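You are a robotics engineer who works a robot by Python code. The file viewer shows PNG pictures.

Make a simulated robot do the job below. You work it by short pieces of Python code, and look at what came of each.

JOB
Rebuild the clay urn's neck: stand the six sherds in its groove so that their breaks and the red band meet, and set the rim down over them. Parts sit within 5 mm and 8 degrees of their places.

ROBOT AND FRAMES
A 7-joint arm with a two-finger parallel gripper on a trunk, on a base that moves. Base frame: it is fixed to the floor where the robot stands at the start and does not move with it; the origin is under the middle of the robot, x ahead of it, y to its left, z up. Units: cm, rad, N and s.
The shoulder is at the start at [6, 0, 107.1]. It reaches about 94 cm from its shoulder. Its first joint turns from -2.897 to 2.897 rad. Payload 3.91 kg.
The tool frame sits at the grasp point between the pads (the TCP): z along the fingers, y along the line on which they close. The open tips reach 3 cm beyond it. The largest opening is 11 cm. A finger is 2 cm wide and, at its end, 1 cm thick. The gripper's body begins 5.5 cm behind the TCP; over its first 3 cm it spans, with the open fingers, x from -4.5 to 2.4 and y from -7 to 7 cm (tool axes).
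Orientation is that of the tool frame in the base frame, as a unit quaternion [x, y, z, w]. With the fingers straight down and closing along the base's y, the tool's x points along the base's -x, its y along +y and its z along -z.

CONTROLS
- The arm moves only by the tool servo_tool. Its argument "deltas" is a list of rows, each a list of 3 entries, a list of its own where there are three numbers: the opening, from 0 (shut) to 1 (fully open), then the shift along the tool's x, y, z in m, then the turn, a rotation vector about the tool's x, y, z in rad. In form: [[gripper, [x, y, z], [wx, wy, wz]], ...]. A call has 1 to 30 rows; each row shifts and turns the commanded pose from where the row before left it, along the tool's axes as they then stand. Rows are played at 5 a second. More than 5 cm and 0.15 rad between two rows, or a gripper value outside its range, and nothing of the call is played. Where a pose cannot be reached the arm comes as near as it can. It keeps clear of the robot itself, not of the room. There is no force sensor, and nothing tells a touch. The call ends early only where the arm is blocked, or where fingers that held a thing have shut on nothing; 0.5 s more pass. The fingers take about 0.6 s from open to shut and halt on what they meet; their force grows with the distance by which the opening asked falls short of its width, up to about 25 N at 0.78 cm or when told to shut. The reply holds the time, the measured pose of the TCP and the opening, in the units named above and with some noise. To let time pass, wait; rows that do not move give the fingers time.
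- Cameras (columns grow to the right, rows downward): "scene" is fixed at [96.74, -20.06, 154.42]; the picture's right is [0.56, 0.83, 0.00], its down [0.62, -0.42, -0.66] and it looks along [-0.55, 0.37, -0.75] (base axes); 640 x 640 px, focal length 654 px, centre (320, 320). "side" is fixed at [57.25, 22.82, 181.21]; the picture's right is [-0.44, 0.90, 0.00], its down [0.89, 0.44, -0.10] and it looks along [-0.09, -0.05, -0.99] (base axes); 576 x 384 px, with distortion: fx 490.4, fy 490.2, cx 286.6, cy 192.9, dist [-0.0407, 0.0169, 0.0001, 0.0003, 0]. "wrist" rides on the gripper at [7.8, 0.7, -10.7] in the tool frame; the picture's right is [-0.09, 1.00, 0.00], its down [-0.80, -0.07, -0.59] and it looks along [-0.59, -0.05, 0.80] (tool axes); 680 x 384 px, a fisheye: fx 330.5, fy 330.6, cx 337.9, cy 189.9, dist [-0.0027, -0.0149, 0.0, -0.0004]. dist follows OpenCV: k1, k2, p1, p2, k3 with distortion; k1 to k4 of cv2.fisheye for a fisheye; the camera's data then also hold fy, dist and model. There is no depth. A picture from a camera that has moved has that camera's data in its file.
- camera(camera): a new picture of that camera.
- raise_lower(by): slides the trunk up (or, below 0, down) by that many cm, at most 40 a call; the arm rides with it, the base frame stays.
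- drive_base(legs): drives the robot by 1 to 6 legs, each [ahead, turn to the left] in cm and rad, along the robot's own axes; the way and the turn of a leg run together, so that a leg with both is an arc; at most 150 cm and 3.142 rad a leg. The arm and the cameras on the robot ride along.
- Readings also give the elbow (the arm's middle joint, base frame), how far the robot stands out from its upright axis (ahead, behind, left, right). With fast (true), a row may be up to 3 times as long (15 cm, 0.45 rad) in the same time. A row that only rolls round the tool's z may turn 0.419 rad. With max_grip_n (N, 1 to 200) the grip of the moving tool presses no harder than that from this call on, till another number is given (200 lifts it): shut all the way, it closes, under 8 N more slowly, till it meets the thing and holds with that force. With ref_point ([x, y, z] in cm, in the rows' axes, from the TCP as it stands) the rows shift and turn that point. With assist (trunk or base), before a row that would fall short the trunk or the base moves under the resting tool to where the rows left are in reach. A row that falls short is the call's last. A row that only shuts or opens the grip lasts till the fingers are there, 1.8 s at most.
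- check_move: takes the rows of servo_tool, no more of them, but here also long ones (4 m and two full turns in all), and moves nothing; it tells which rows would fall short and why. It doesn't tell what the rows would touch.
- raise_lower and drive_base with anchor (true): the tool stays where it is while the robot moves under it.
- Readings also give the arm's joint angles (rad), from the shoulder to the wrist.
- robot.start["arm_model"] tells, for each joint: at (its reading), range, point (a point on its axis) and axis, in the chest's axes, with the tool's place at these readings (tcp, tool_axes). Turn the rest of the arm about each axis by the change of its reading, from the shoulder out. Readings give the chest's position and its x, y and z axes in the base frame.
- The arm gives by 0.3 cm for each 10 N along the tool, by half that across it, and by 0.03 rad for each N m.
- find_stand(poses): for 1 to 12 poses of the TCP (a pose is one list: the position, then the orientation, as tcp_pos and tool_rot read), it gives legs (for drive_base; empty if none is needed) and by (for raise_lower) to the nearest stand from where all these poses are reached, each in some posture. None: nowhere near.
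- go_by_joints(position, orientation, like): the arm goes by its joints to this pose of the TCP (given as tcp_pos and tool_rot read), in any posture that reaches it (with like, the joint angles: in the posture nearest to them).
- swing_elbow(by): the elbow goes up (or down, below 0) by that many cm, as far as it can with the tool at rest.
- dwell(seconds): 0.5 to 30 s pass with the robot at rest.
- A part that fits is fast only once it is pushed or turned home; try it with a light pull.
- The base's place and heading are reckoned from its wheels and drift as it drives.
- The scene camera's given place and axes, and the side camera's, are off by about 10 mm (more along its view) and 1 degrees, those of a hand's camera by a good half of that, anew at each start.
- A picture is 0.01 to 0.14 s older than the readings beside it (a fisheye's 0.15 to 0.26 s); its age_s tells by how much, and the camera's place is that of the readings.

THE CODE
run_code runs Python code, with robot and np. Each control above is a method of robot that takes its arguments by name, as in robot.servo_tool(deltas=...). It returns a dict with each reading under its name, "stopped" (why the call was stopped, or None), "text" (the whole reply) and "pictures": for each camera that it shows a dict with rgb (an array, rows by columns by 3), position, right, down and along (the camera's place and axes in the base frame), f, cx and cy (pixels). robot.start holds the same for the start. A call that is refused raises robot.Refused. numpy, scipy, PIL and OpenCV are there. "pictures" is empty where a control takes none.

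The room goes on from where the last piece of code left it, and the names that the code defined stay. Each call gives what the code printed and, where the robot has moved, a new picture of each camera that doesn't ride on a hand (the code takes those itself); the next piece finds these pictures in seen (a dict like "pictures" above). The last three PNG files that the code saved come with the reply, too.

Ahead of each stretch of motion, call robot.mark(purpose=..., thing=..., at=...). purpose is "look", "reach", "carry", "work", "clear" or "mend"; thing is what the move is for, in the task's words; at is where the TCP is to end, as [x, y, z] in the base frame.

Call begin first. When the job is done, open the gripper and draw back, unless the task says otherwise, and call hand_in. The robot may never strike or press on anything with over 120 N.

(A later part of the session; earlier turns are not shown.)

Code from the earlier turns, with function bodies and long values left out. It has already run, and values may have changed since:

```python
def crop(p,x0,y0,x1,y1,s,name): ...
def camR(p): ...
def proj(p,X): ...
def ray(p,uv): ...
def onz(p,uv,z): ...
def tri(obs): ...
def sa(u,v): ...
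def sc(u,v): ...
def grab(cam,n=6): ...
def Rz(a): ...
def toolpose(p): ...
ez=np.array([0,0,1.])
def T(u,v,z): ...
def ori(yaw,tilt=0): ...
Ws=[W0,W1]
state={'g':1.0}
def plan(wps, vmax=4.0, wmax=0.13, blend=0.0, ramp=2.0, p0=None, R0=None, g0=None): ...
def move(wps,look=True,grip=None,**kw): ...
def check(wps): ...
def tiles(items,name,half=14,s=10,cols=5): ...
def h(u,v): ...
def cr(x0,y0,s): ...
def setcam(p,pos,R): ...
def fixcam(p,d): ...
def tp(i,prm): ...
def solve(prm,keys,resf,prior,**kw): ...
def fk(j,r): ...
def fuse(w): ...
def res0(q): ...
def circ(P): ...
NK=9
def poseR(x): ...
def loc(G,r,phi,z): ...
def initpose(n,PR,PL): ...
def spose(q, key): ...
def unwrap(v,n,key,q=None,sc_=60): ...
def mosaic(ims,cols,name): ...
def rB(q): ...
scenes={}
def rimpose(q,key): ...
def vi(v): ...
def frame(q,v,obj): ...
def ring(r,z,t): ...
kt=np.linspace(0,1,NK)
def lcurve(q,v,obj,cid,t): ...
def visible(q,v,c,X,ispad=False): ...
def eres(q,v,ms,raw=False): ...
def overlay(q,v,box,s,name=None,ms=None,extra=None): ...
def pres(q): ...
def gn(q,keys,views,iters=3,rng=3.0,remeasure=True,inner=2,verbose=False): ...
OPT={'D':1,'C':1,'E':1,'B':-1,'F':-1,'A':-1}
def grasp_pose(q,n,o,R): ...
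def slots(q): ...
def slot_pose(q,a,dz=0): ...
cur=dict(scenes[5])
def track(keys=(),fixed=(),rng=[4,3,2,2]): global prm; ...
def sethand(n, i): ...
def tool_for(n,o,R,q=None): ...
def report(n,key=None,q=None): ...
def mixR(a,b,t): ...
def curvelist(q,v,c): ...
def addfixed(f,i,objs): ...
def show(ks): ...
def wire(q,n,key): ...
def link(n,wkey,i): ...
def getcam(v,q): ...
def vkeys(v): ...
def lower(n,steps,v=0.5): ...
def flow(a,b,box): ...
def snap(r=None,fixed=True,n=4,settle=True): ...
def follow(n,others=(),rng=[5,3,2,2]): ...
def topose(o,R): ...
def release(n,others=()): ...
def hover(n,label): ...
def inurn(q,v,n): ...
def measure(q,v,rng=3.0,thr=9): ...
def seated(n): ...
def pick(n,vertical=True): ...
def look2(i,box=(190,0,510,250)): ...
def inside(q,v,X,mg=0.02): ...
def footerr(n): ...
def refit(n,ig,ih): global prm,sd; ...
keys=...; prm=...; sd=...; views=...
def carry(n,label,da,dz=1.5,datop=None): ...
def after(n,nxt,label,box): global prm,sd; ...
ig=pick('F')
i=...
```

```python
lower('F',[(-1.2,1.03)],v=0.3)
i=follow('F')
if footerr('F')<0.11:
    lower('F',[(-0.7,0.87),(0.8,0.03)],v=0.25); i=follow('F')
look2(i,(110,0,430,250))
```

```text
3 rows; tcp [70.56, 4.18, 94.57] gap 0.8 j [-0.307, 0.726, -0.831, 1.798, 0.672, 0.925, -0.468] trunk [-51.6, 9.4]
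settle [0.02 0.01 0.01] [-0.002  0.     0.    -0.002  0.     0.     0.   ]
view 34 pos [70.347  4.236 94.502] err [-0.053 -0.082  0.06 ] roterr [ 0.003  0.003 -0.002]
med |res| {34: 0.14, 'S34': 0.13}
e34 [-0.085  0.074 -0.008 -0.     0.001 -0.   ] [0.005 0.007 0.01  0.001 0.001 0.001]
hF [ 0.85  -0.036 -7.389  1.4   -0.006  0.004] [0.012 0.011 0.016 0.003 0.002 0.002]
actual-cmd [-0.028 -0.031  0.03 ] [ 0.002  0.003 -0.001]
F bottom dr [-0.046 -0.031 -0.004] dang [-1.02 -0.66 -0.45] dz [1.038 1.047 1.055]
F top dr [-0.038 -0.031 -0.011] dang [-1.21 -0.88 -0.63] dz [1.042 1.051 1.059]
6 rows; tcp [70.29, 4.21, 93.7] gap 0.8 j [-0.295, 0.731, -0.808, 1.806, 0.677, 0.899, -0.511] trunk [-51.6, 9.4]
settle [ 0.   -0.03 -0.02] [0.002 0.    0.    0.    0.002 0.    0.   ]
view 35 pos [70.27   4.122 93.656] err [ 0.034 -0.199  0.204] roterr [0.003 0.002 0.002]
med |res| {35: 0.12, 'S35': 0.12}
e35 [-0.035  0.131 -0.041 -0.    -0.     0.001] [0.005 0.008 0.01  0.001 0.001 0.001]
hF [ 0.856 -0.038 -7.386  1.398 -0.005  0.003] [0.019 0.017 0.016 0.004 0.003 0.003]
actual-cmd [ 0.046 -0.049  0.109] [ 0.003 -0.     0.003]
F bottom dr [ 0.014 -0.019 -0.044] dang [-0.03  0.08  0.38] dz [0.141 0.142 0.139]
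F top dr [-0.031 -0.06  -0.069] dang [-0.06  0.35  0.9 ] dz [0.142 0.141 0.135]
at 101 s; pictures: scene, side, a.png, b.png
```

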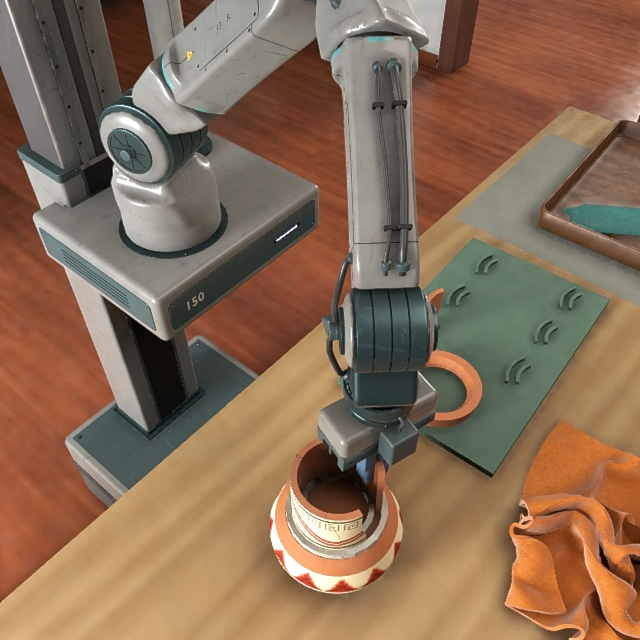

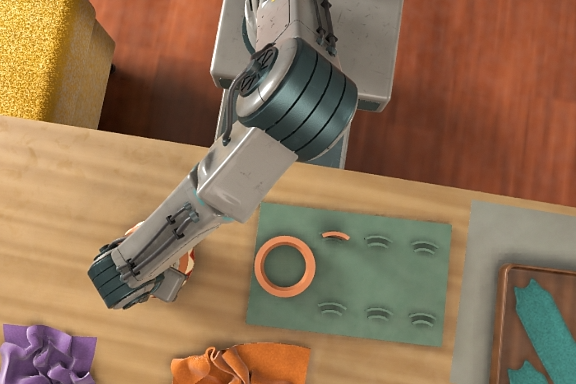

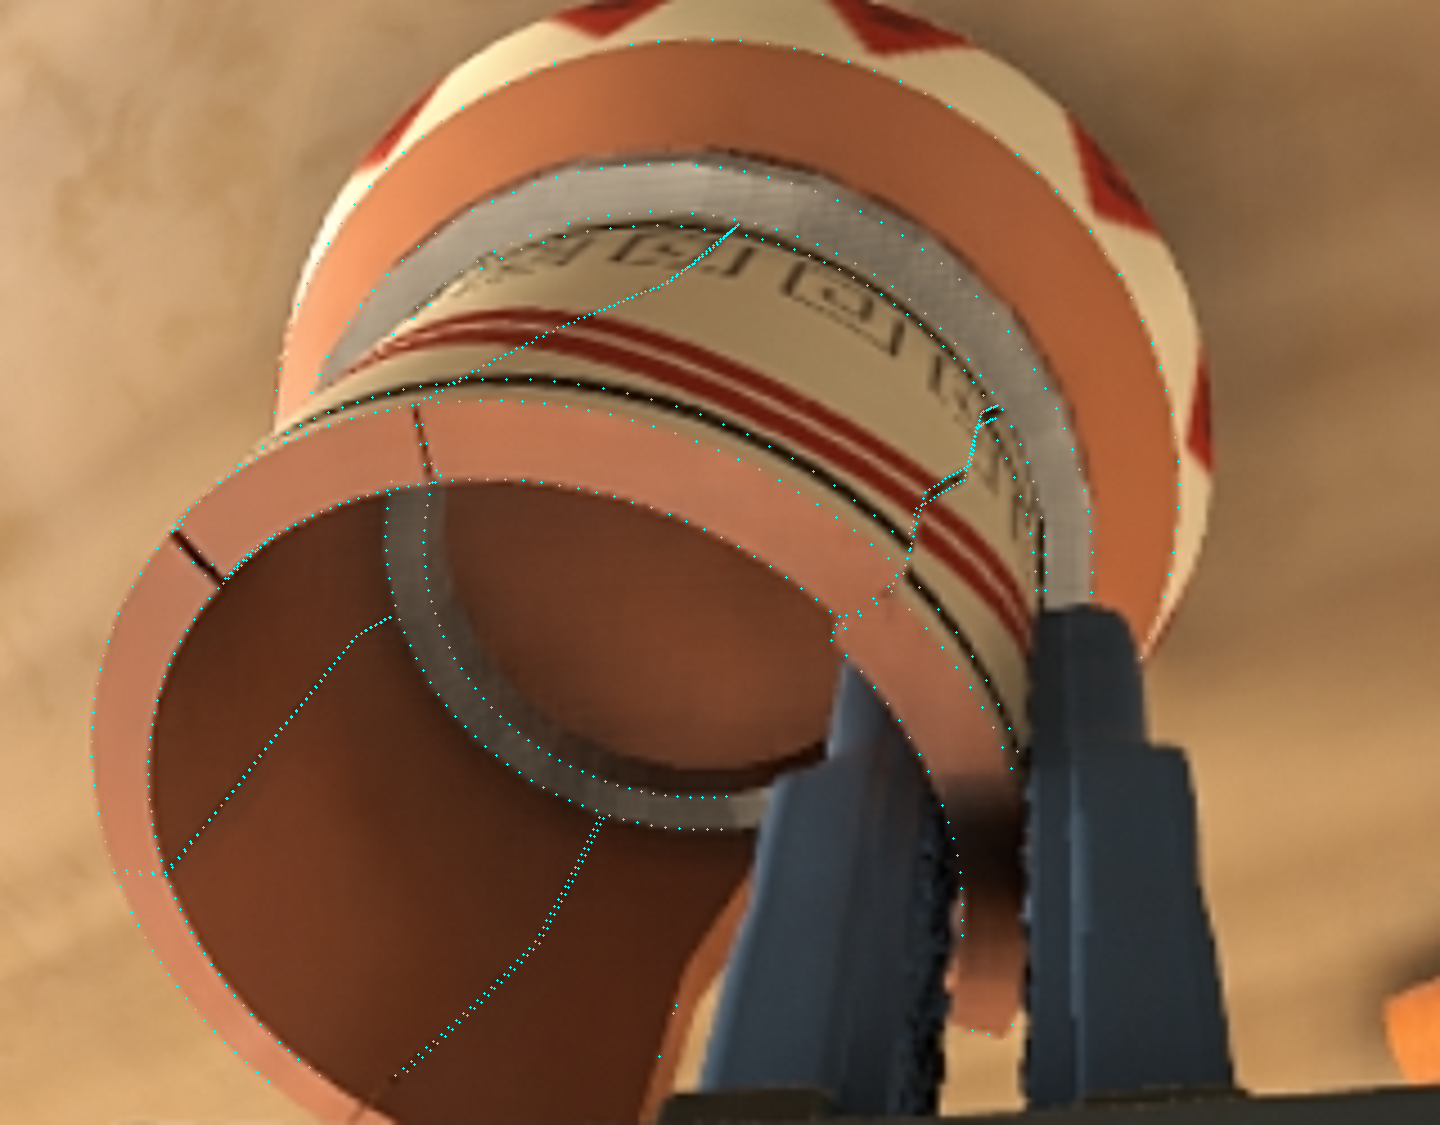

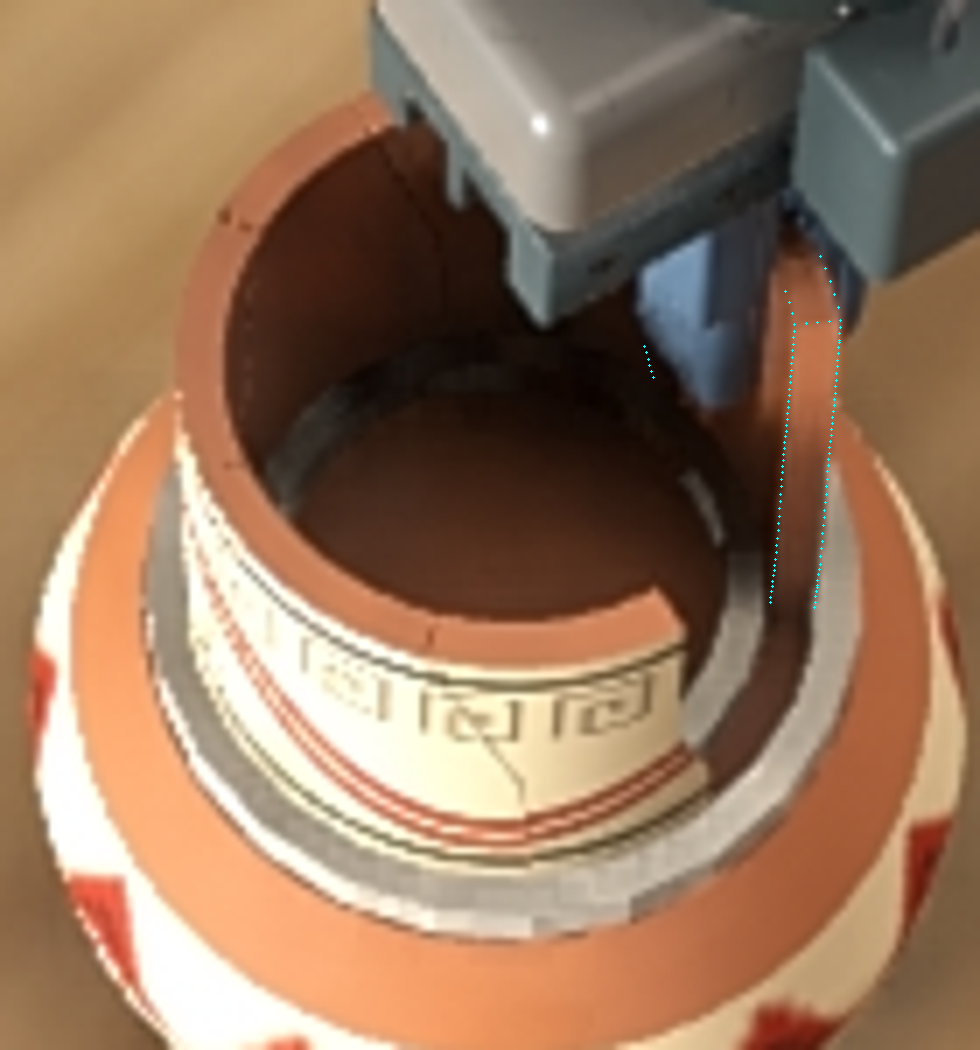

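```python
OPT['A']=1
lower('F',[(0.6,0.0)],v=0.25); i=follow('F')
after('F','A','sixth sherd',(110,0,430,250))
for n in 'DCEFB': report(n)
```

```text
3 rows; tcp [70.29, 4.23, 93.51] gap 0.81 j [-0.298, 0.733, -0.808, 1.812, 0.677, 0.892, -0.508] trunk [-51.6, 9.4]
settle [0.   0.01 0.  ] [0. 0. 0. 0. 0. 0. 0.]
view 36 pos [70.186  4.313 93.519] err [-0.068 -0.017  0.098] roterr [ 0.001 -0.     0.003]
med |res| {36: 0.2, 'S36': 0.1}
e36 [-0.014  0.048  0.005  0.001  0.002  0.   ] [0.006 0.011 0.011 0.001 0.001 0.001]
hF [ 0.863 -0.03  -7.378  1.399 -0.005  0.002] [0.019 0.017 0.017 0.004 0.003 0.003]
actual-cmd [-0.034 -0.031  0.009] [0.    0.001 0.003]
F bottom dr [-0.024 -0.023 -0.013] dang [0.7  0.96 1.17] dz [0.016 0.016 0.017]
F top dr [-0.025 -0.021 -0.006] dang [0.8  1.06 1.25] dz [0.016 0.017 0.017]
settle [-0.01  0.    0.  ] [0. 0. 0. 0. 0. 0. 0.]
med |res| {37: 0.13, 'S37': 0.09}
e37 [-0.009  0.06  -0.033  0.     0.001  0.001] [0.005 0.008 0.01  0.001 0.001 0.001]
qF [71.113  4.315 86.046  1.372 -0.002 -0.001] [0.031 0.026 0.022 0.005 0.004 0.005]
actual-cmd [ 0.092  0.04  -0.094] [-0.002 -0.001  0.001]
F bottom dr [0.    0.008 0.017] dang [0.75 0.82 0.83] dz [0.014 0.009 0.007]
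F top dr [0.012 0.028 0.04 ] dang [0.98 0.95 0.82] dz [0.012 0.008 0.006]
every row is in reach
15 rows; tcp [50.52, 29.6, 91.04] gap 2.79 j [-1.283, 0.766, -1.112, 2.182, 0.984, 0.843, 1.068] trunk [-51.6, 9.4]
settle [-0.03  0.05  0.02] [0. 0. 0. 0. 0. 0. 0.]
view 38 pos [50.396 29.603 91.037] err [ 0.015 -0.025  0.069] roterr [ 0.002 -0.002 -0.003]
med |res| {38: 0.14}
e38 [ 0.006  0.024 -0.011 -0.001  0.001  0.001] [0.024 0.027 0.032 0.002 0.001 0.001]
pA [50.336 29.602 79.061  3.475  0.002  0.003] [0.023 0.031 0.016 0.003 0.004 0.003]
actual-cmd [0.057 0.007 0.015] [-0.    -0.    -0.002]
med |res| {0: 0.14, 1: 0.16, 2: 0.11, 3: 0.16, 4: 0.15, 5: 0.13, 'S': 0.11, 'D': 0.12, 'S5': 0.19, 'D4': 0.1, 6: 0.14, 7: 0.18, 8: 0.16, 'S7': 0.11, 10: 0.16, 'S10': 0.11, 12: 0.16, 13: 0.12, 'S13': 0.12, 'D13': 0.11, 14: 0.12, 15: 0.12, 'S14': 0.08, 'S15': 0.11, 18: 0.12, 19: 0.14, 'S19': 0.12, 'D19': 0.11, 20: 0.15, 21: 0.16, 'S20': 0.13, 'S21': 0.14, 24: 0.16, 25: 0.22, 'S25': 0.14, 'D25': 0.1, 26: 0.17, 27: 0.13, 'S26': 0.12, 'S27': 0.14, 30: 0.13, 31: 0.15, 'S31': 0.12, 'D31': 0.09, 32: 0.14, 33: 0.15, 'S32': 0.12, 'S33': 0.14, 37: 0.12, 38: 0.14, 'S38': 0.12, 'D38': 0.11}
urn [70.22  -0.215 86.847] [0.022 0.02  0.047]
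G [4.968 4.27  7.604 7.069 1.218] [0.005 0.005 0.015 0.016 0.016]
e38 [-0.012  0.036 -0.008 -0.001  0.     0.   ] [0.02  0.027 0.034 0.001 0.001 0.001]
pA [50.326 29.601 79.067  3.474  0.001  0.002] [0.023 0.038 0.049 0.008 0.002 0.002]
sF [ 29.3  32.8  36.   36.7  37.4  41.   44.3  45.   45.6 -29.3 -28.5 -27.7 -24.2 -20.9 -19.7 -18.8 -17.2 -15.7] 
sA [ 19.7  20.5  21.5  24.8  28.4  29.4  30.   32.   33.3 -19.7 -20.8 -22.  -26.1 -30.1 -30.7 -31.1 -31.7 -32. ] 
F bottom dr [-0.002  0.014  0.03 ] dang [0.88 0.94 0.9 ] dz [0.001 0.001 0.003]
F top dr [0.016 0.032 0.043] dang [0.93 0.88 0.73] dz [0.001 0.002 0.004]
0.7778776254749662
D bottom dr [0.022 0.042 0.059] dang [1.04 0.96 0.79] dz [0.011 0.012 0.012]
D top dr [-0.005  0.018  0.041] dang [0.93 0.98 0.9 ] dz [0.01  0.011 0.012]
C bottom dr [0.034 0.025 0.014] dang [ 0.06 -0.04 -0.07] dz [0.011 0.005 0.002]
C top dr [0.037 0.041 0.039] dang [0.37 0.24 0.11] dz [0.014 0.008 0.004]
E bottom dr [ 0.014  0.002 -0.009] dang [-0.05 -0.02  0.05] dz [0.003 0.002 0.002]
E top dr [0.039 0.028 0.015] dang [0.13 0.04 0.02] dz [0.005 0.003 0.002]
F bottom dr [-0.002  0.014  0.03 ] dang [0.88 0.94 0.9 ] dz [0.001 0.001 0.003]
F top dr [0.016 0.032 0.043] dang [0.93 0.88 0.73] dz [0.001 0.002 0.004]
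B bottom dr [0.071 0.064 0.047] dang [0.79 0.52 0.3 ] dz [-0.005 -0.002  0.001]
B top dr [0.07  0.051 0.026] dang [0.49 0.24 0.11] dz [-0.003 -0.     0.002]
at 108 s; pictures: scene, side, a.png, b.png, c.png
```

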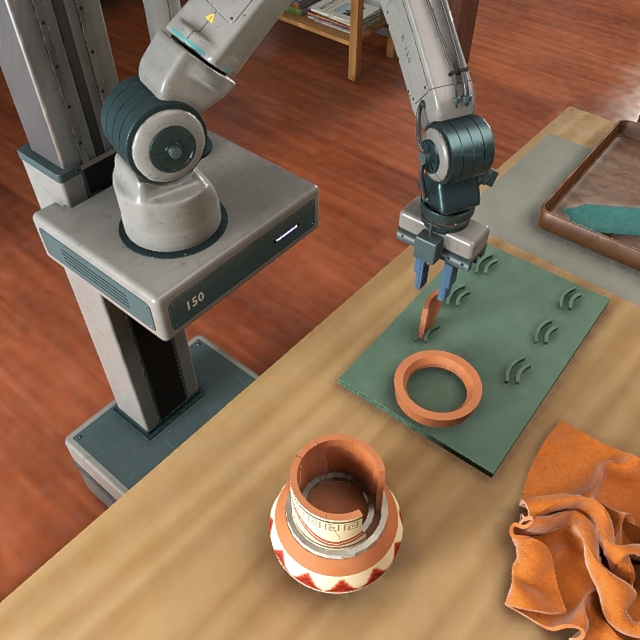

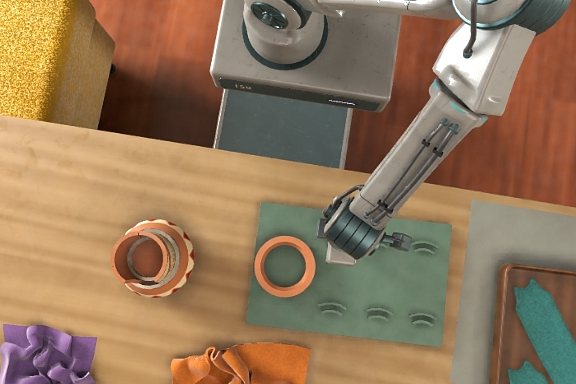

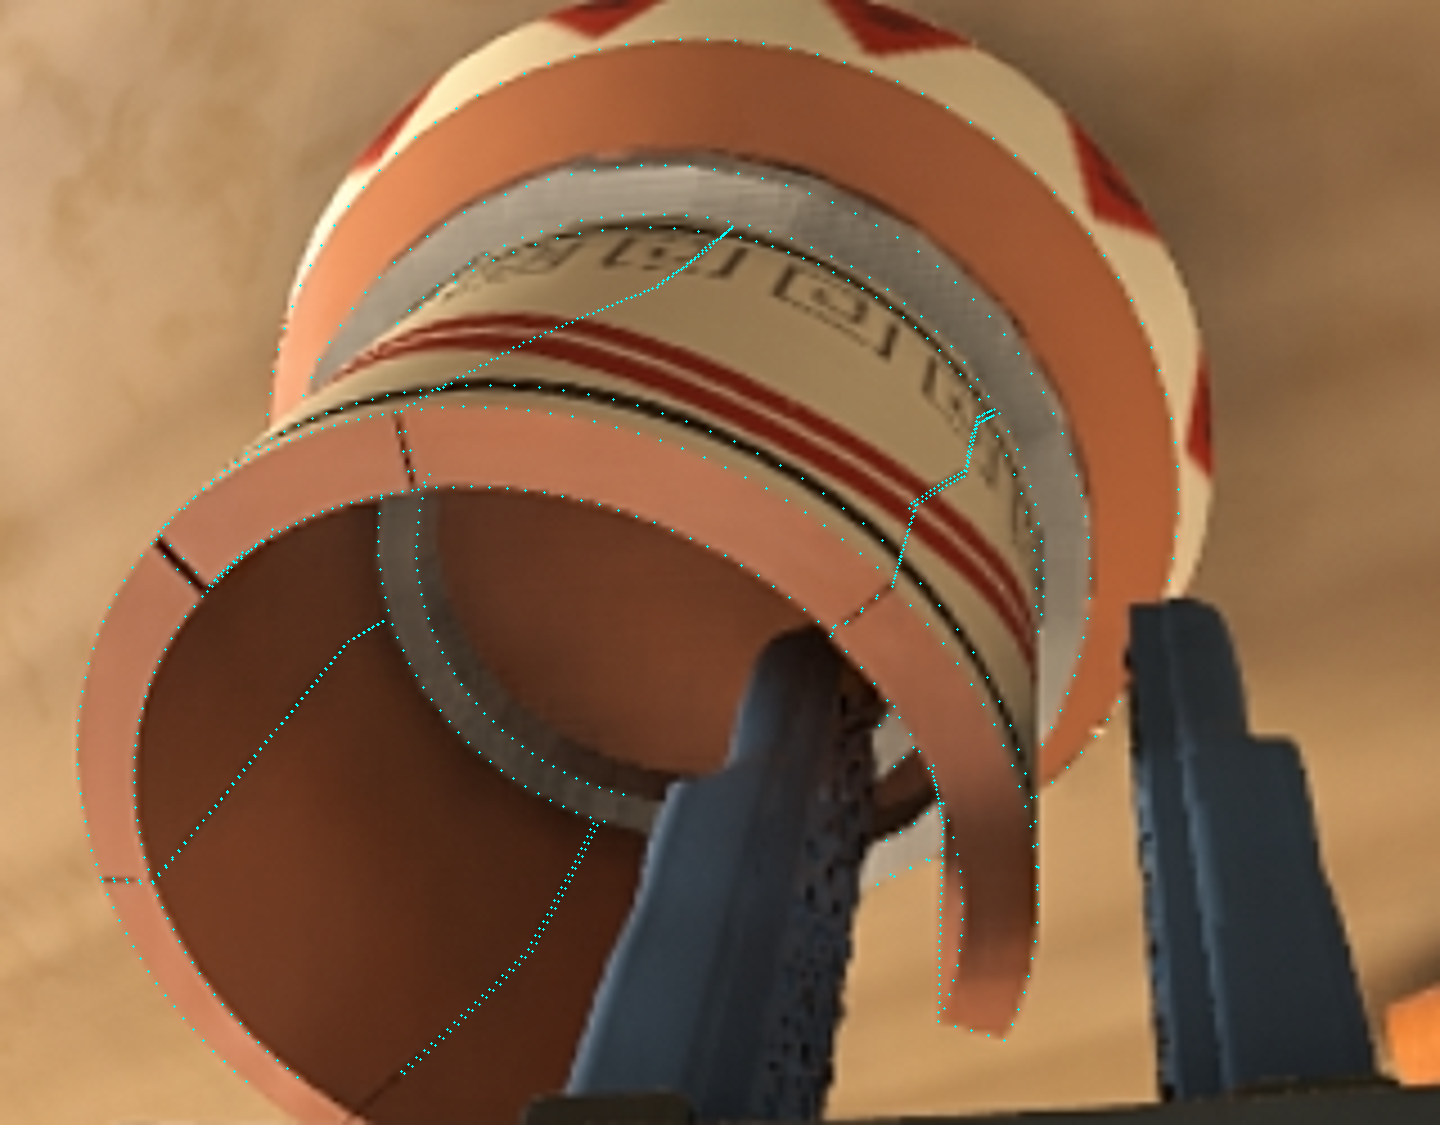

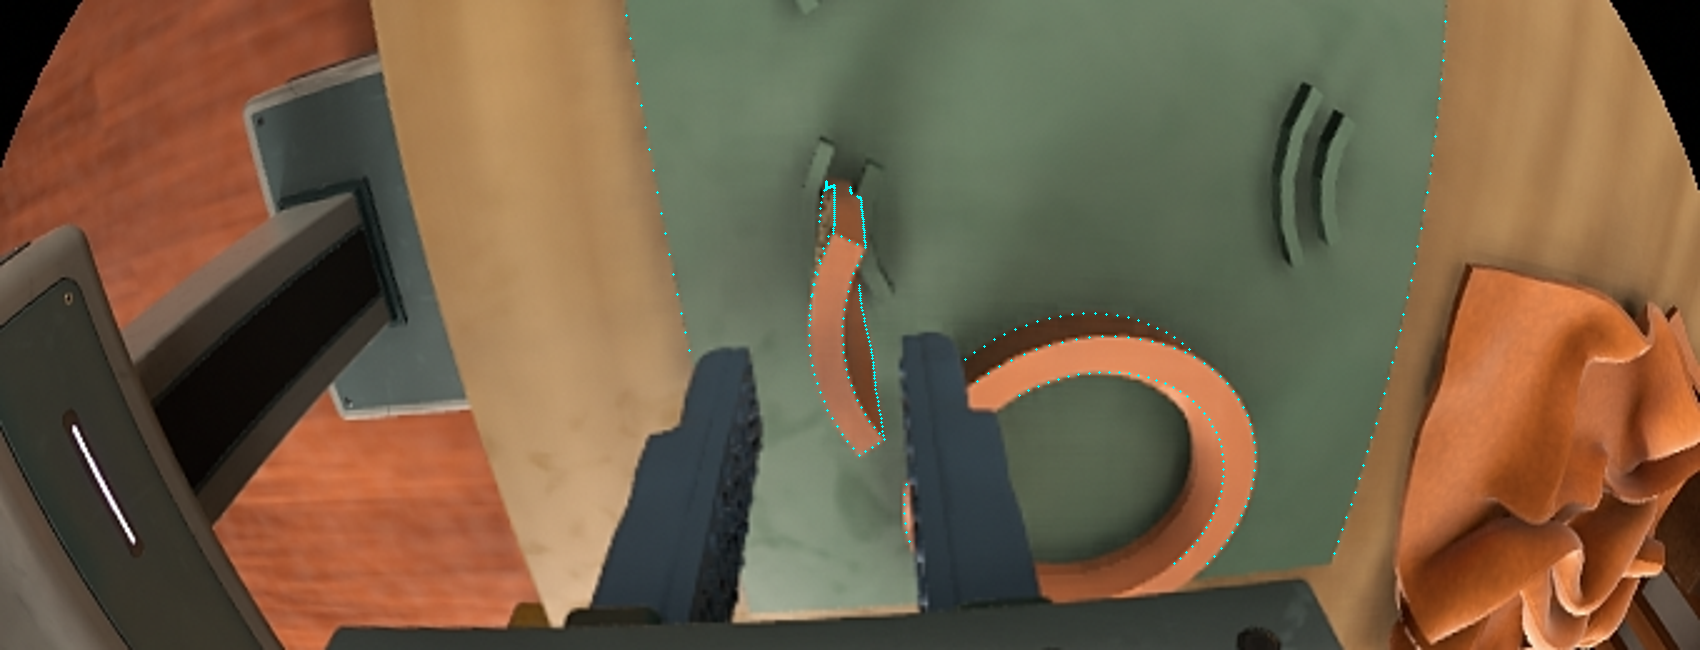

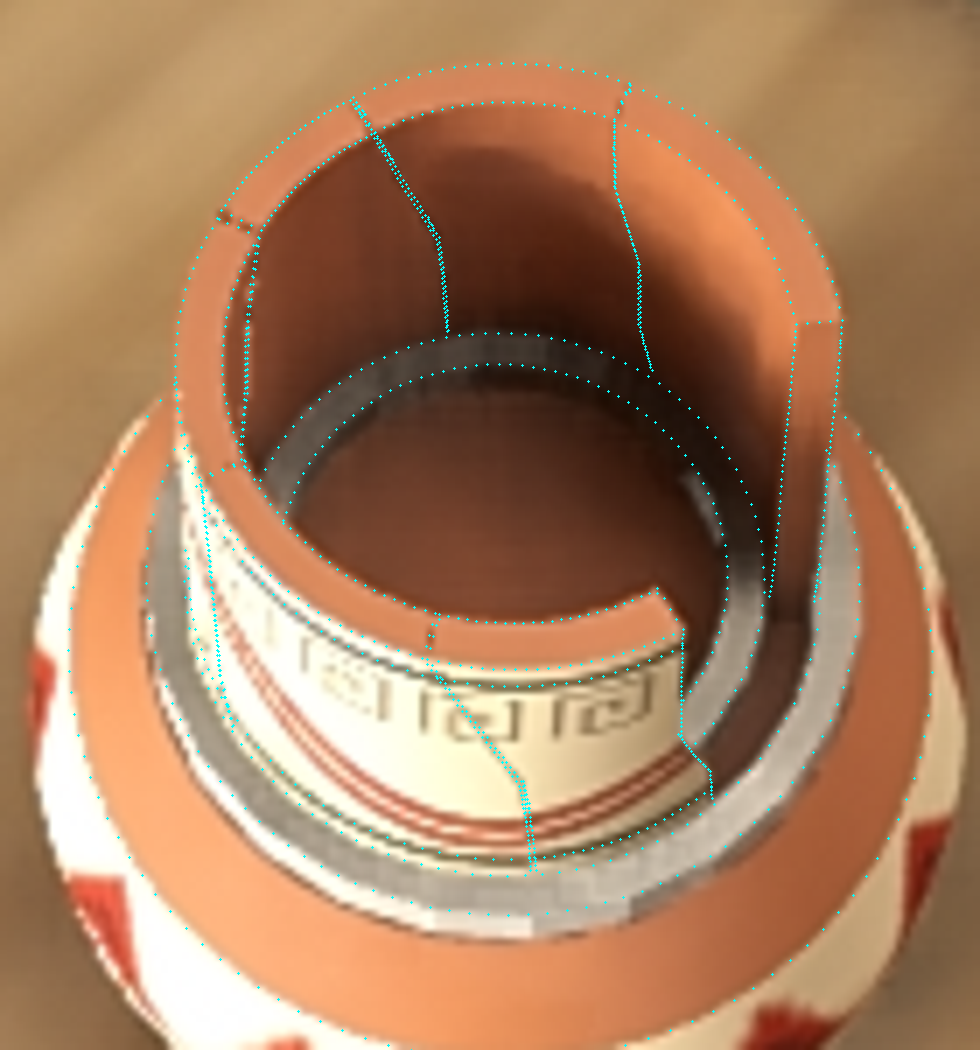

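```python
ig=pick('A'); overlay(prm,ig,(250,50,430,250),4,'c.png')
if 0.7<Ws[ig]['g']<0.95:
    n='A'; sl,_=slots(prm)
    fp,fR=tool_for(n,*slot_pose(prm,sl[n]))
    hp,hR=tool_for(n,*slot_pose(prm,sl[n]+np.radians(1.0),5.6))
    top=hp+5*ez
    p0,R0=state['p'],state['R']
    rv=(hR*R0.inv()).as_rotvec(); ang=rv[2]%(2*np.pi); print(ang)
    turn=lambda t:Rz(ang*t)*R0
    d=(hp-p0)*[1,1,0]
    wp=[(p0+3.5*ez,R0,0,1.5),(p0+10*ez+.12*d,turn(.2),0),(p0+17*ez+.55*d,turn(.62),0),(top,hR,0),(hp,hR,0,2.0)]
    check(wp+[(fp,fR,0)])
    robot.mark(purpose="carry",thing="sixth sherd",at=[float(x) for x in fp])
    rows,_=plan(wp,wmax=0.148); print(len(rows))
    move(wp,wmax=0.148); i=follow(n,rng=[7,5,3,2,2]); refit('A',ig,i); look2(i,(230,0,550,250))
```

```text
None [50.48, 29.57, 86.31] 0.81 [-1.196, 0.834, -0.983, 2.187, 1.098, 0.761, 0.981]
hand init [-0.037 -0.081 -7.232 -1.573  0.     0.005]
med |res| {39: 0.16}
e39 [0.007 0.063 0.01  0.    0.    0.001] [0.021 0.027 0.029 0.002 0.001 0.002]
hA [ 0.02  -0.107 -7.221 -1.569 -0.003  0.003] [0.032 0.016 0.047 0.007 0.002 0.004]
actual-cmd [ 0.058  0.026 -0.051] [-0.003  0.001  0.003]
3.3132097830898513
every row is in reach
30
30 rows; tcp [73.99, 1.9, 98.73] gap 0.8 j [-0.009, 0.623, -0.485, 1.623, 0.337, 0.977, -2.368] trunk [-51.6, 9.4]
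settle [ 0.14 -0.18  0.17] [ 0.006  0.004  0.002 -0.007  0.002  0.011 -0.002]
view 40 pos [73.878  1.662 98.831] err [-0.31  -0.29  -0.026] roterr [ 0.002  0.001 -0.003]
med |res| {40: 0.2}
e40 [ 0.049  0.037 -0.055 -0.002 -0.002  0.   ] [0.012 0.009 0.015 0.001 0.001 0.002]
hA [ 0.024 -0.097 -7.219 -1.57  -0.003  0.003] [0.016 0.012 0.02  0.004 0.002 0.002]
actual-cmd [-0.139 -0.217 -0.103] [ 0.001 -0.001 -0.004]
A bottom dr [-0.174 -0.224 -0.244] dang [-1.49 -0.53  0.6 ] dz [5.499 5.499 5.499]
A top dr [-0.14  -0.237 -0.25 ] dang [-2.04 -0.51  1.49] dz [5.498 5.499 5.499]
med |res| {0: 0.14, 1: 0.16, 2: 0.11, 3: 0.16, 4: 0.15, 5: 0.13, 'S': 0.11, 'D': 0.12, 'S5': 0.19, 'D4': 0.1, 6: 0.14, 7: 0.17, 8: 0.16, 'S7': 0.12, 10: 0.16, 'S10': 0.11, 12: 0.16, 13: 0.12, 'S13': 0.12, 'D13': 0.11, 14: 0.12, 15: 0.12, 'S14': 0.08, 'S15': 0.11, 18: 0.12, 19: 0.14, 'S19': 0.12, 'D19': 0.11, 20: 0.15, 21: 0.16, 'S20': 0.13, 'S21': 0.15, 24: 0.16, 25: 0.22, 'S25': 0.14, 'D25': 0.11, 26: 0.16, 27: 0.13, 'S26': 0.12, 'S27': 0.14, 30: 0.12, 31: 0.16, 'S31': 0.13, 'D31': 0.1, 32: 0.14, 33: 0.14, 'S32': 0.12, 'S33': 0.14, 37: 0.12, 38: 0.14, 'S38': 0.12, 'D38': 0.12, 39: 0.15, 40: 0.2, 'S39': 0.18, 'S40': 0.16}
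urn [70.216 -0.219 86.847] [0.021 0.019 0.046]
G [4.968 4.27  7.603 7.068 1.217] [0.005 0.005 0.015 0.015 0.015]
e39 [-0.009  0.056  0.016  0.    -0.     0.001] [0.025 0.03  0.031 0.002 0.001 0.001]
e40 [ 0.046  0.034 -0.053 -0.002 -0.002  0.   ] [0.025 0.023 0.023 0.001 0.001 0.002]
gA [-0.006 -0.116 -7.24  -1.579 -0.003  0.004] [0.033 0.014 0.058 0.007 0.002 0.004]
hA [ 0.002 -0.084 -7.238 -1.576 -0.001  0.004] [0.034 0.017 0.064 0.009 0.002 0.004]
sA [ 19.9  20.9  21.8  25.1  28.7  29.7  30.3  32.3  33.6 -19.9 -20.7 -21.6 -25.7 -29.7 -30.3 -30.8 -31.4 -31.7] 
A bottom dr [-0.186 -0.235 -0.252] dang [-1.52 -0.49  0.7 ] dz [5.482 5.481 5.481]
A top dr [-0.14  -0.229 -0.237] dang [-1.91 -0.41  1.5 ] dz [5.482 5.481 5.481]
gap 0.7750242422164751
at 117 s; pictures: scene, side, c.png, a.png, b.png
```

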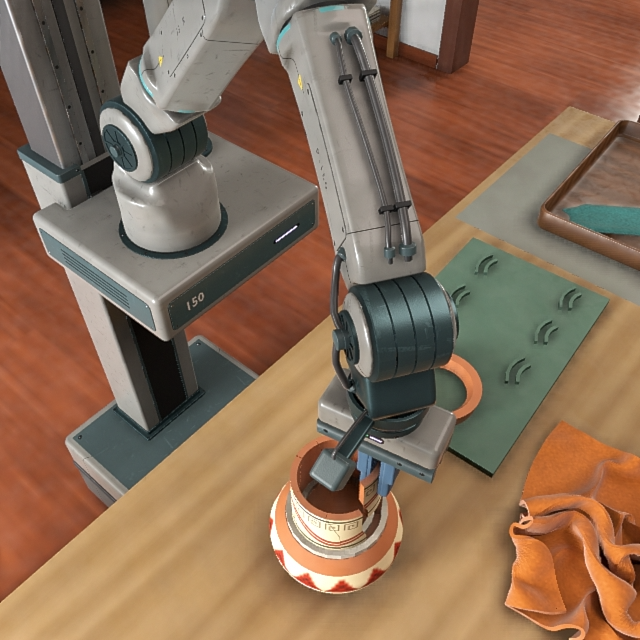

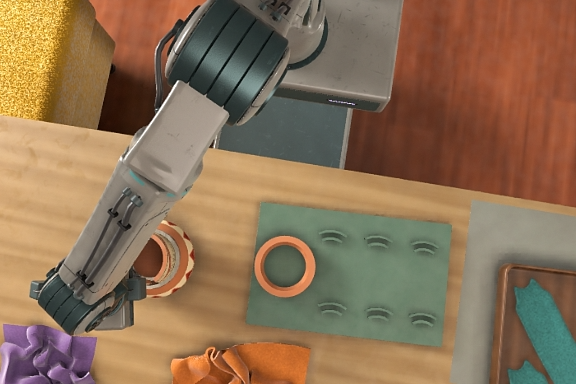

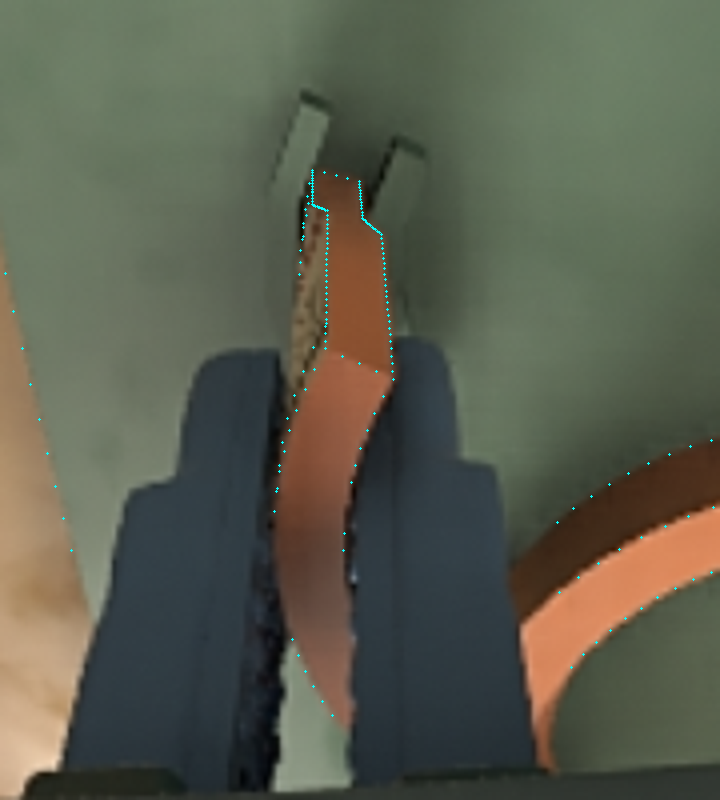

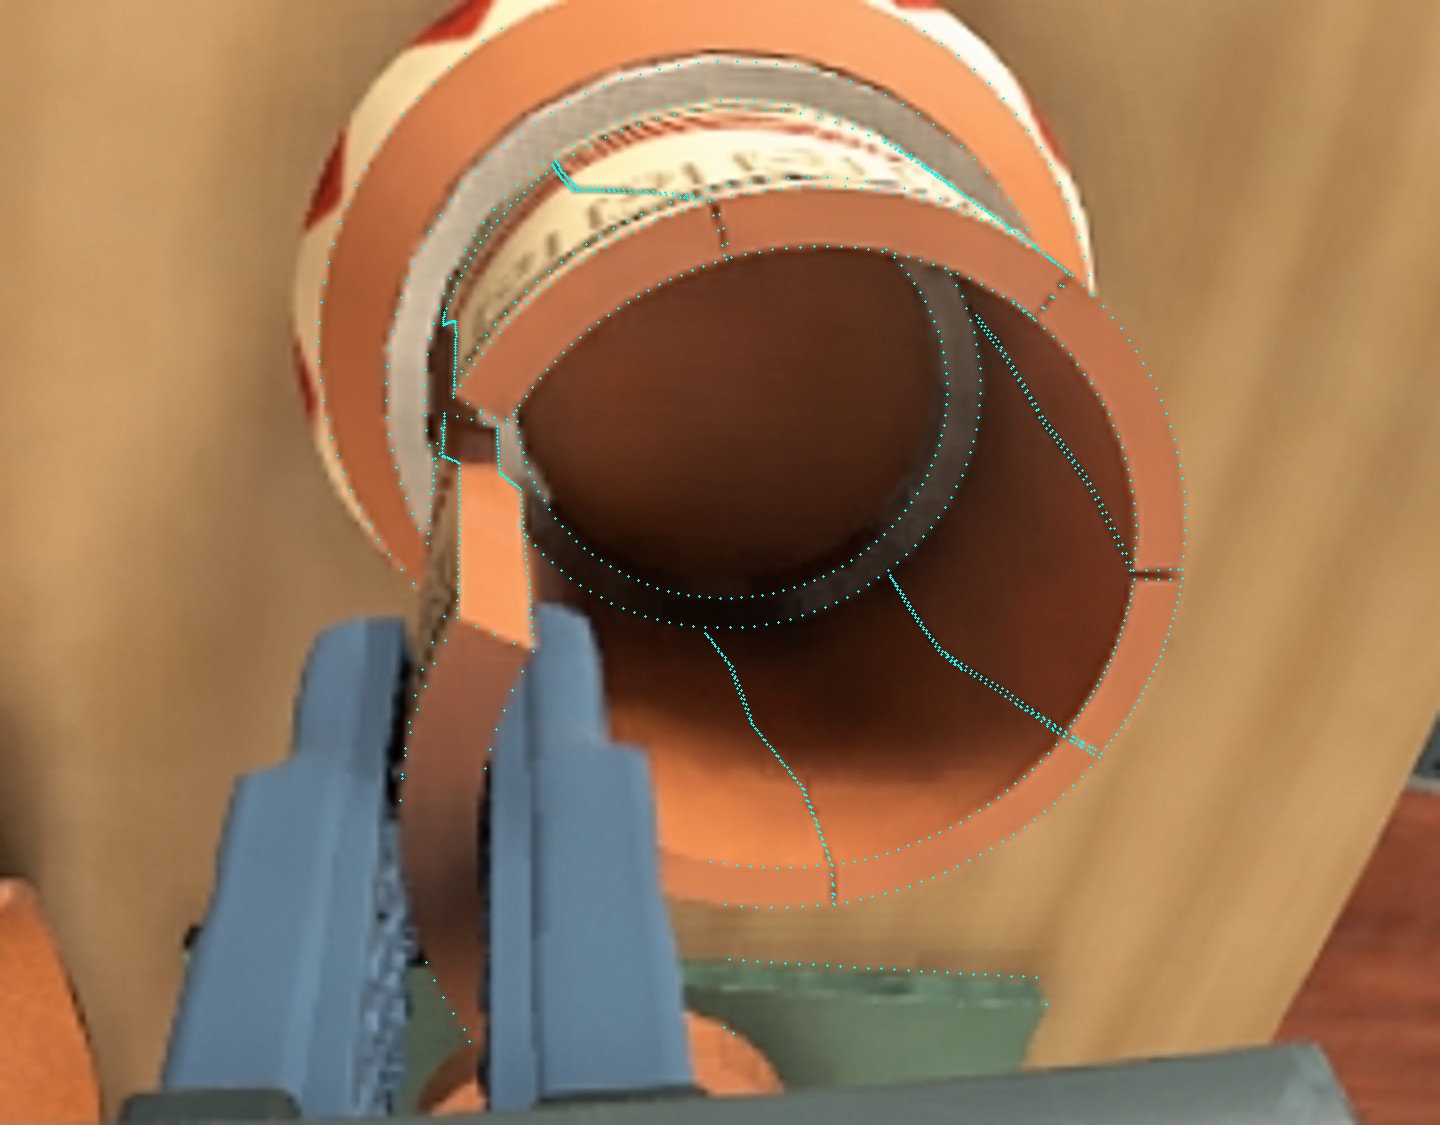

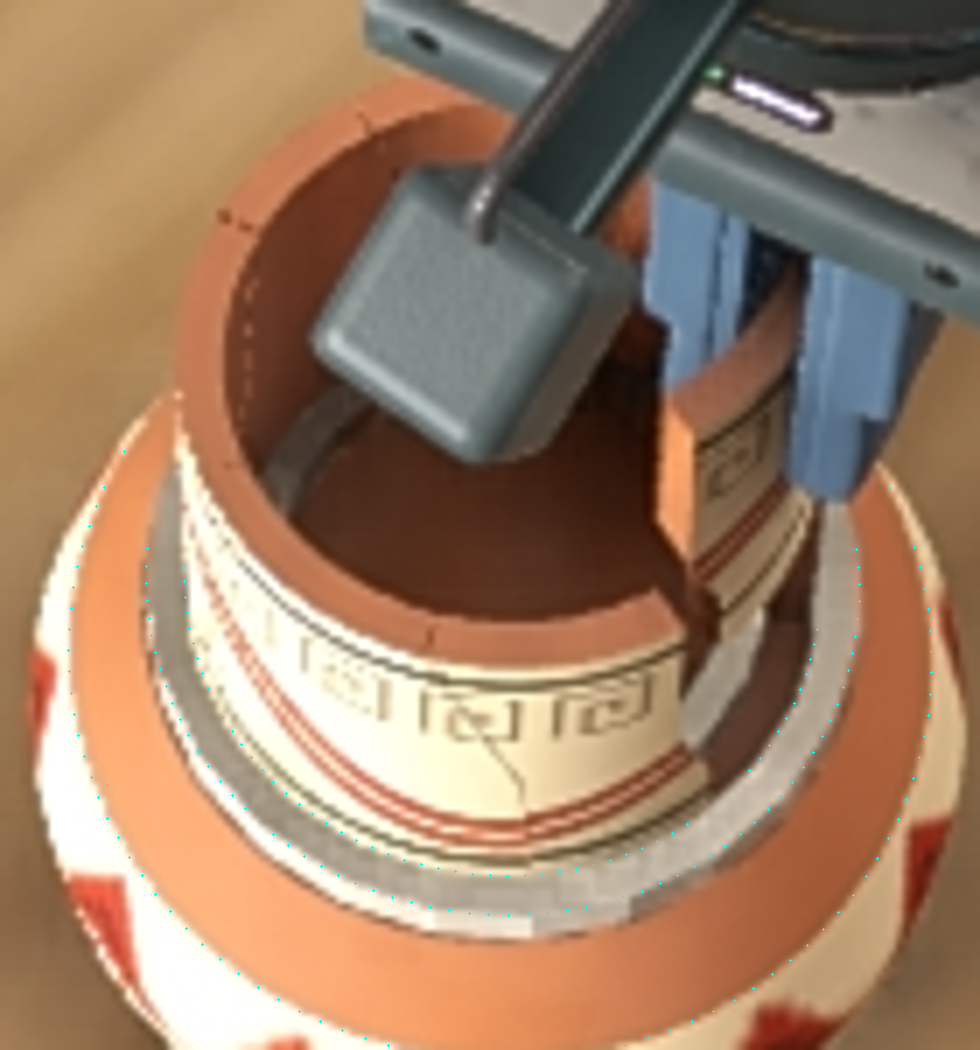

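```python
def inside(q,v,X,mg=0.02):
    ins=np.zeros(len(X),bool); G=q['G']; Rm=(G[0]+G[1])/2
    for n,key in scenes[v].items():
        o,R=frame(q,v,n); near=np.where(np.abs(X-o).max(1)<9)[0]; l=(X[near]-o)@R
        if n=='rim':
            s=q['rimS']; r=np.hypot(l[:,0],l[:,1]); ins[near]|=(r<np.interp(-l[:,2],[0,s[3]],[s[0],s[2]])-mg)&(r>np.interp(-l[:,2],[0,s[5]],[s[1],s[4]])+mg)&(l[:,2]<-mg)&(l[:,2]>-s[3]); continue
        r=np.hypot(l[:,0]+Rm,l[:,1]); ph=np.arctan2(l[:,1],l[:,0]+Rm); s=q['s'+n]; t=l[:,2]/G[2]
        ins[near]|=(r<G[0]-mg)&(r>G[1]+mg)&(l[:,2]>mg)&(l[:,2]<G[2]-mg)&(ph<np.interp(t,kt,s[:NK])-mg/4)&(ph>np.interp(t,kt,s[NK:])+mg/4)
        if isinstance(key,str) and key[0]=='p': ins[near]|=(r<G[0]+.7)&(r>G[1]-.7)&(l[:,2]<0.75)&(np.abs(ph)<.65)
    l=X-q['urn']; r=np.hypot(l[:,0],l[:,1]); s=q['urnS']
    ins|=(l[:,2]<-mg)&(r<np.interp(-l[:,2],[0,.7,-s[5],4.5,9],[s[3],s[3],s[4],7.6,6])-0.05)
    pp,RR=tp(vi(v),q); l=(X-pp)@RR.as_matrix(); g=Ws[vi(v)]['g']/2; ay=np.abs(l[:,1])
    m2=0.25 if isinstance(v,str) else 0.08
    fing=(np.abs(l[:,0])<1+m2)&(ay>g-m2*.5)&(ay<g+np.where(l[:,2]>0.3,1.0,1.7)+m2)&(l[:,2]<3+m2)&(l[:,2]>-6)
    if isinstance(v,str):
        ins|=(np.abs(l[:,0])<2.6)&(ay<max(6.4,g+2))&(l[:,2]<-5.4)&(l[:,2]>-11)
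        ins|=(l[:,0]>-4.8)&(l[:,0]<0)&(ay<1.9)&(l[:,2]<-6)&(l[:,2]>-11.5)
        ins|=(l[:,0]>0)&(l[:,0]<10.5)&(np.abs(l[:,1]-.7)<np.where(l[:,0]>6,1.8,1.1))&(l[:,2]<-9.8)&(l[:,2]>-14)
        ins|=(np.hypot(l[:,0],l[:,1])<np.where(l[:,2]>-15,4.2,6.5))&(l[:,2]<-10)&(l[:,2]>-27)
        w=Ws[vi(v)]
        if 'r' in w:
            pts=fk(w['r']['joint angles'],w['r'])[2]; a,b=pts[3]+np.array([0,0,3]),pts[5]; t=np.clip((X-a)@(b-a)/((b-a)@(b-a)),0,1)
            ins|=np.linalg.norm(X-a-t[:,None]*(b-a),axis=1)<7
    return ins,fing
prm,sd=gn(prm,keys,views,iters=2,rng=[3,2],remeasure=['S40']); show(['e40','hA','sA']); report('A')
overlay(prm,'S40',(320,440,410,560),8,'c.png')
state['p'],state['R']=tp(40,prm)
lower('A',[(1.2,4.2),(1.2,2.4)],v=0.8); i=follow('A'); look2(i,(230,0,550,250))
```

```text
med |res| {0: 0.14, 1: 0.16, 2: 0.11, 3: 0.16, 4: 0.15, 5: 0.13, 'S': 0.11, 'D': 0.12, 'S5': 0.19, 'D4': 0.1, 6: 0.14, 7: 0.18, 8: 0.16, 'S7': 0.11, 10: 0.16, 'S10': 0.11, 12: 0.16, 13: 0.12, 'S13': 0.11, 'D13': 0.11, 14: 0.12, 15: 0.12, 'S14': 0.08, 'S15': 0.11, 18: 0.12, 19: 0.14, 'S19': 0.12, 'D19': 0.11, 20: 0.15, 21: 0.16, 'S20': 0.13, 'S21': 0.15, 24: 0.16, 25: 0.22, 'S25': 0.15, 'D25': 0.11, 26: 0.16, 27: 0.13, 'S26': 0.12, 'S27': 0.14, 30: 0.12, 31: 0.15, 'S31': 0.13, 'D31': 0.1, 32: 0.14, 33: 0.15, 'S32': 0.12, 'S33': 0.14, 37: 0.12, 38: 0.14, 'S38': 0.12, 'D38': 0.12, 39: 0.15, 40: 0.19, 'S39': 0.17, 'S40': 0.18}
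e40 [ 0.052  0.035 -0.055 -0.002 -0.002  0.   ] [0.024 0.023 0.023 0.001 0.001 0.002]
hA [ 0.009 -0.085 -7.255 -1.578  0.     0.004] [0.032 0.015 0.06  0.008 0.002 0.004]
sA [ 19.9  20.8  21.8  25.1  28.6  29.7  30.3  32.3  33.6 -19.9 -20.7 -21.7 -25.7 -29.8 -30.3 -30.8 -31.4 -31.7] 
A bottom dr [-0.189 -0.232 -0.245] dang [-1.46 -0.44  0.73] dz [5.461 5.461 5.461]
A top dr [-0.136 -0.215 -0.219] dang [-1.8  -0.37  1.41] dz [5.463 5.461 5.462]
6 rows; tcp [74.1, 2.1, 95.91] gap 0.8 j [0.012, 0.668, -0.456, 1.635, 0.354, 0.929, -2.386] trunk [-51.6, 9.4]
settle [ 0.13 -0.13 -0.06] [-0.002  0.     0.     0.     0.    -0.002  0.002]
view 41 pos [73.966  2.052 95.93 ] err [-0.216  0.107  0.237] roterr [ 0.001  0.005 -0.003]
med |res| {41: 0.17, 'S41': 0.16}
e41 [ 0.082 -0.005 -0.085  0.001  0.003  0.001] [0.009 0.007 0.012 0.001 0.001 0.002]
hA [ 0.02  -0.084 -7.253 -1.576 -0.001  0.003] [0.016 0.012 0.02  0.004 0.002 0.002]
actual-cmd [0.006 0.056 0.06 ] [ 0.003  0.007 -0.002]
A bottom dr [-0.035 -0.004  0.03 ] dang [2.27 2.41 2.42] dz [2.454 2.463 2.475]
A top dr [0.003 0.029 0.051] dang [1.78 1.77 1.59] dz [2.449 2.463 2.483]
at 120 s; pictures: scene, side, c.png, a.png, b.png
```

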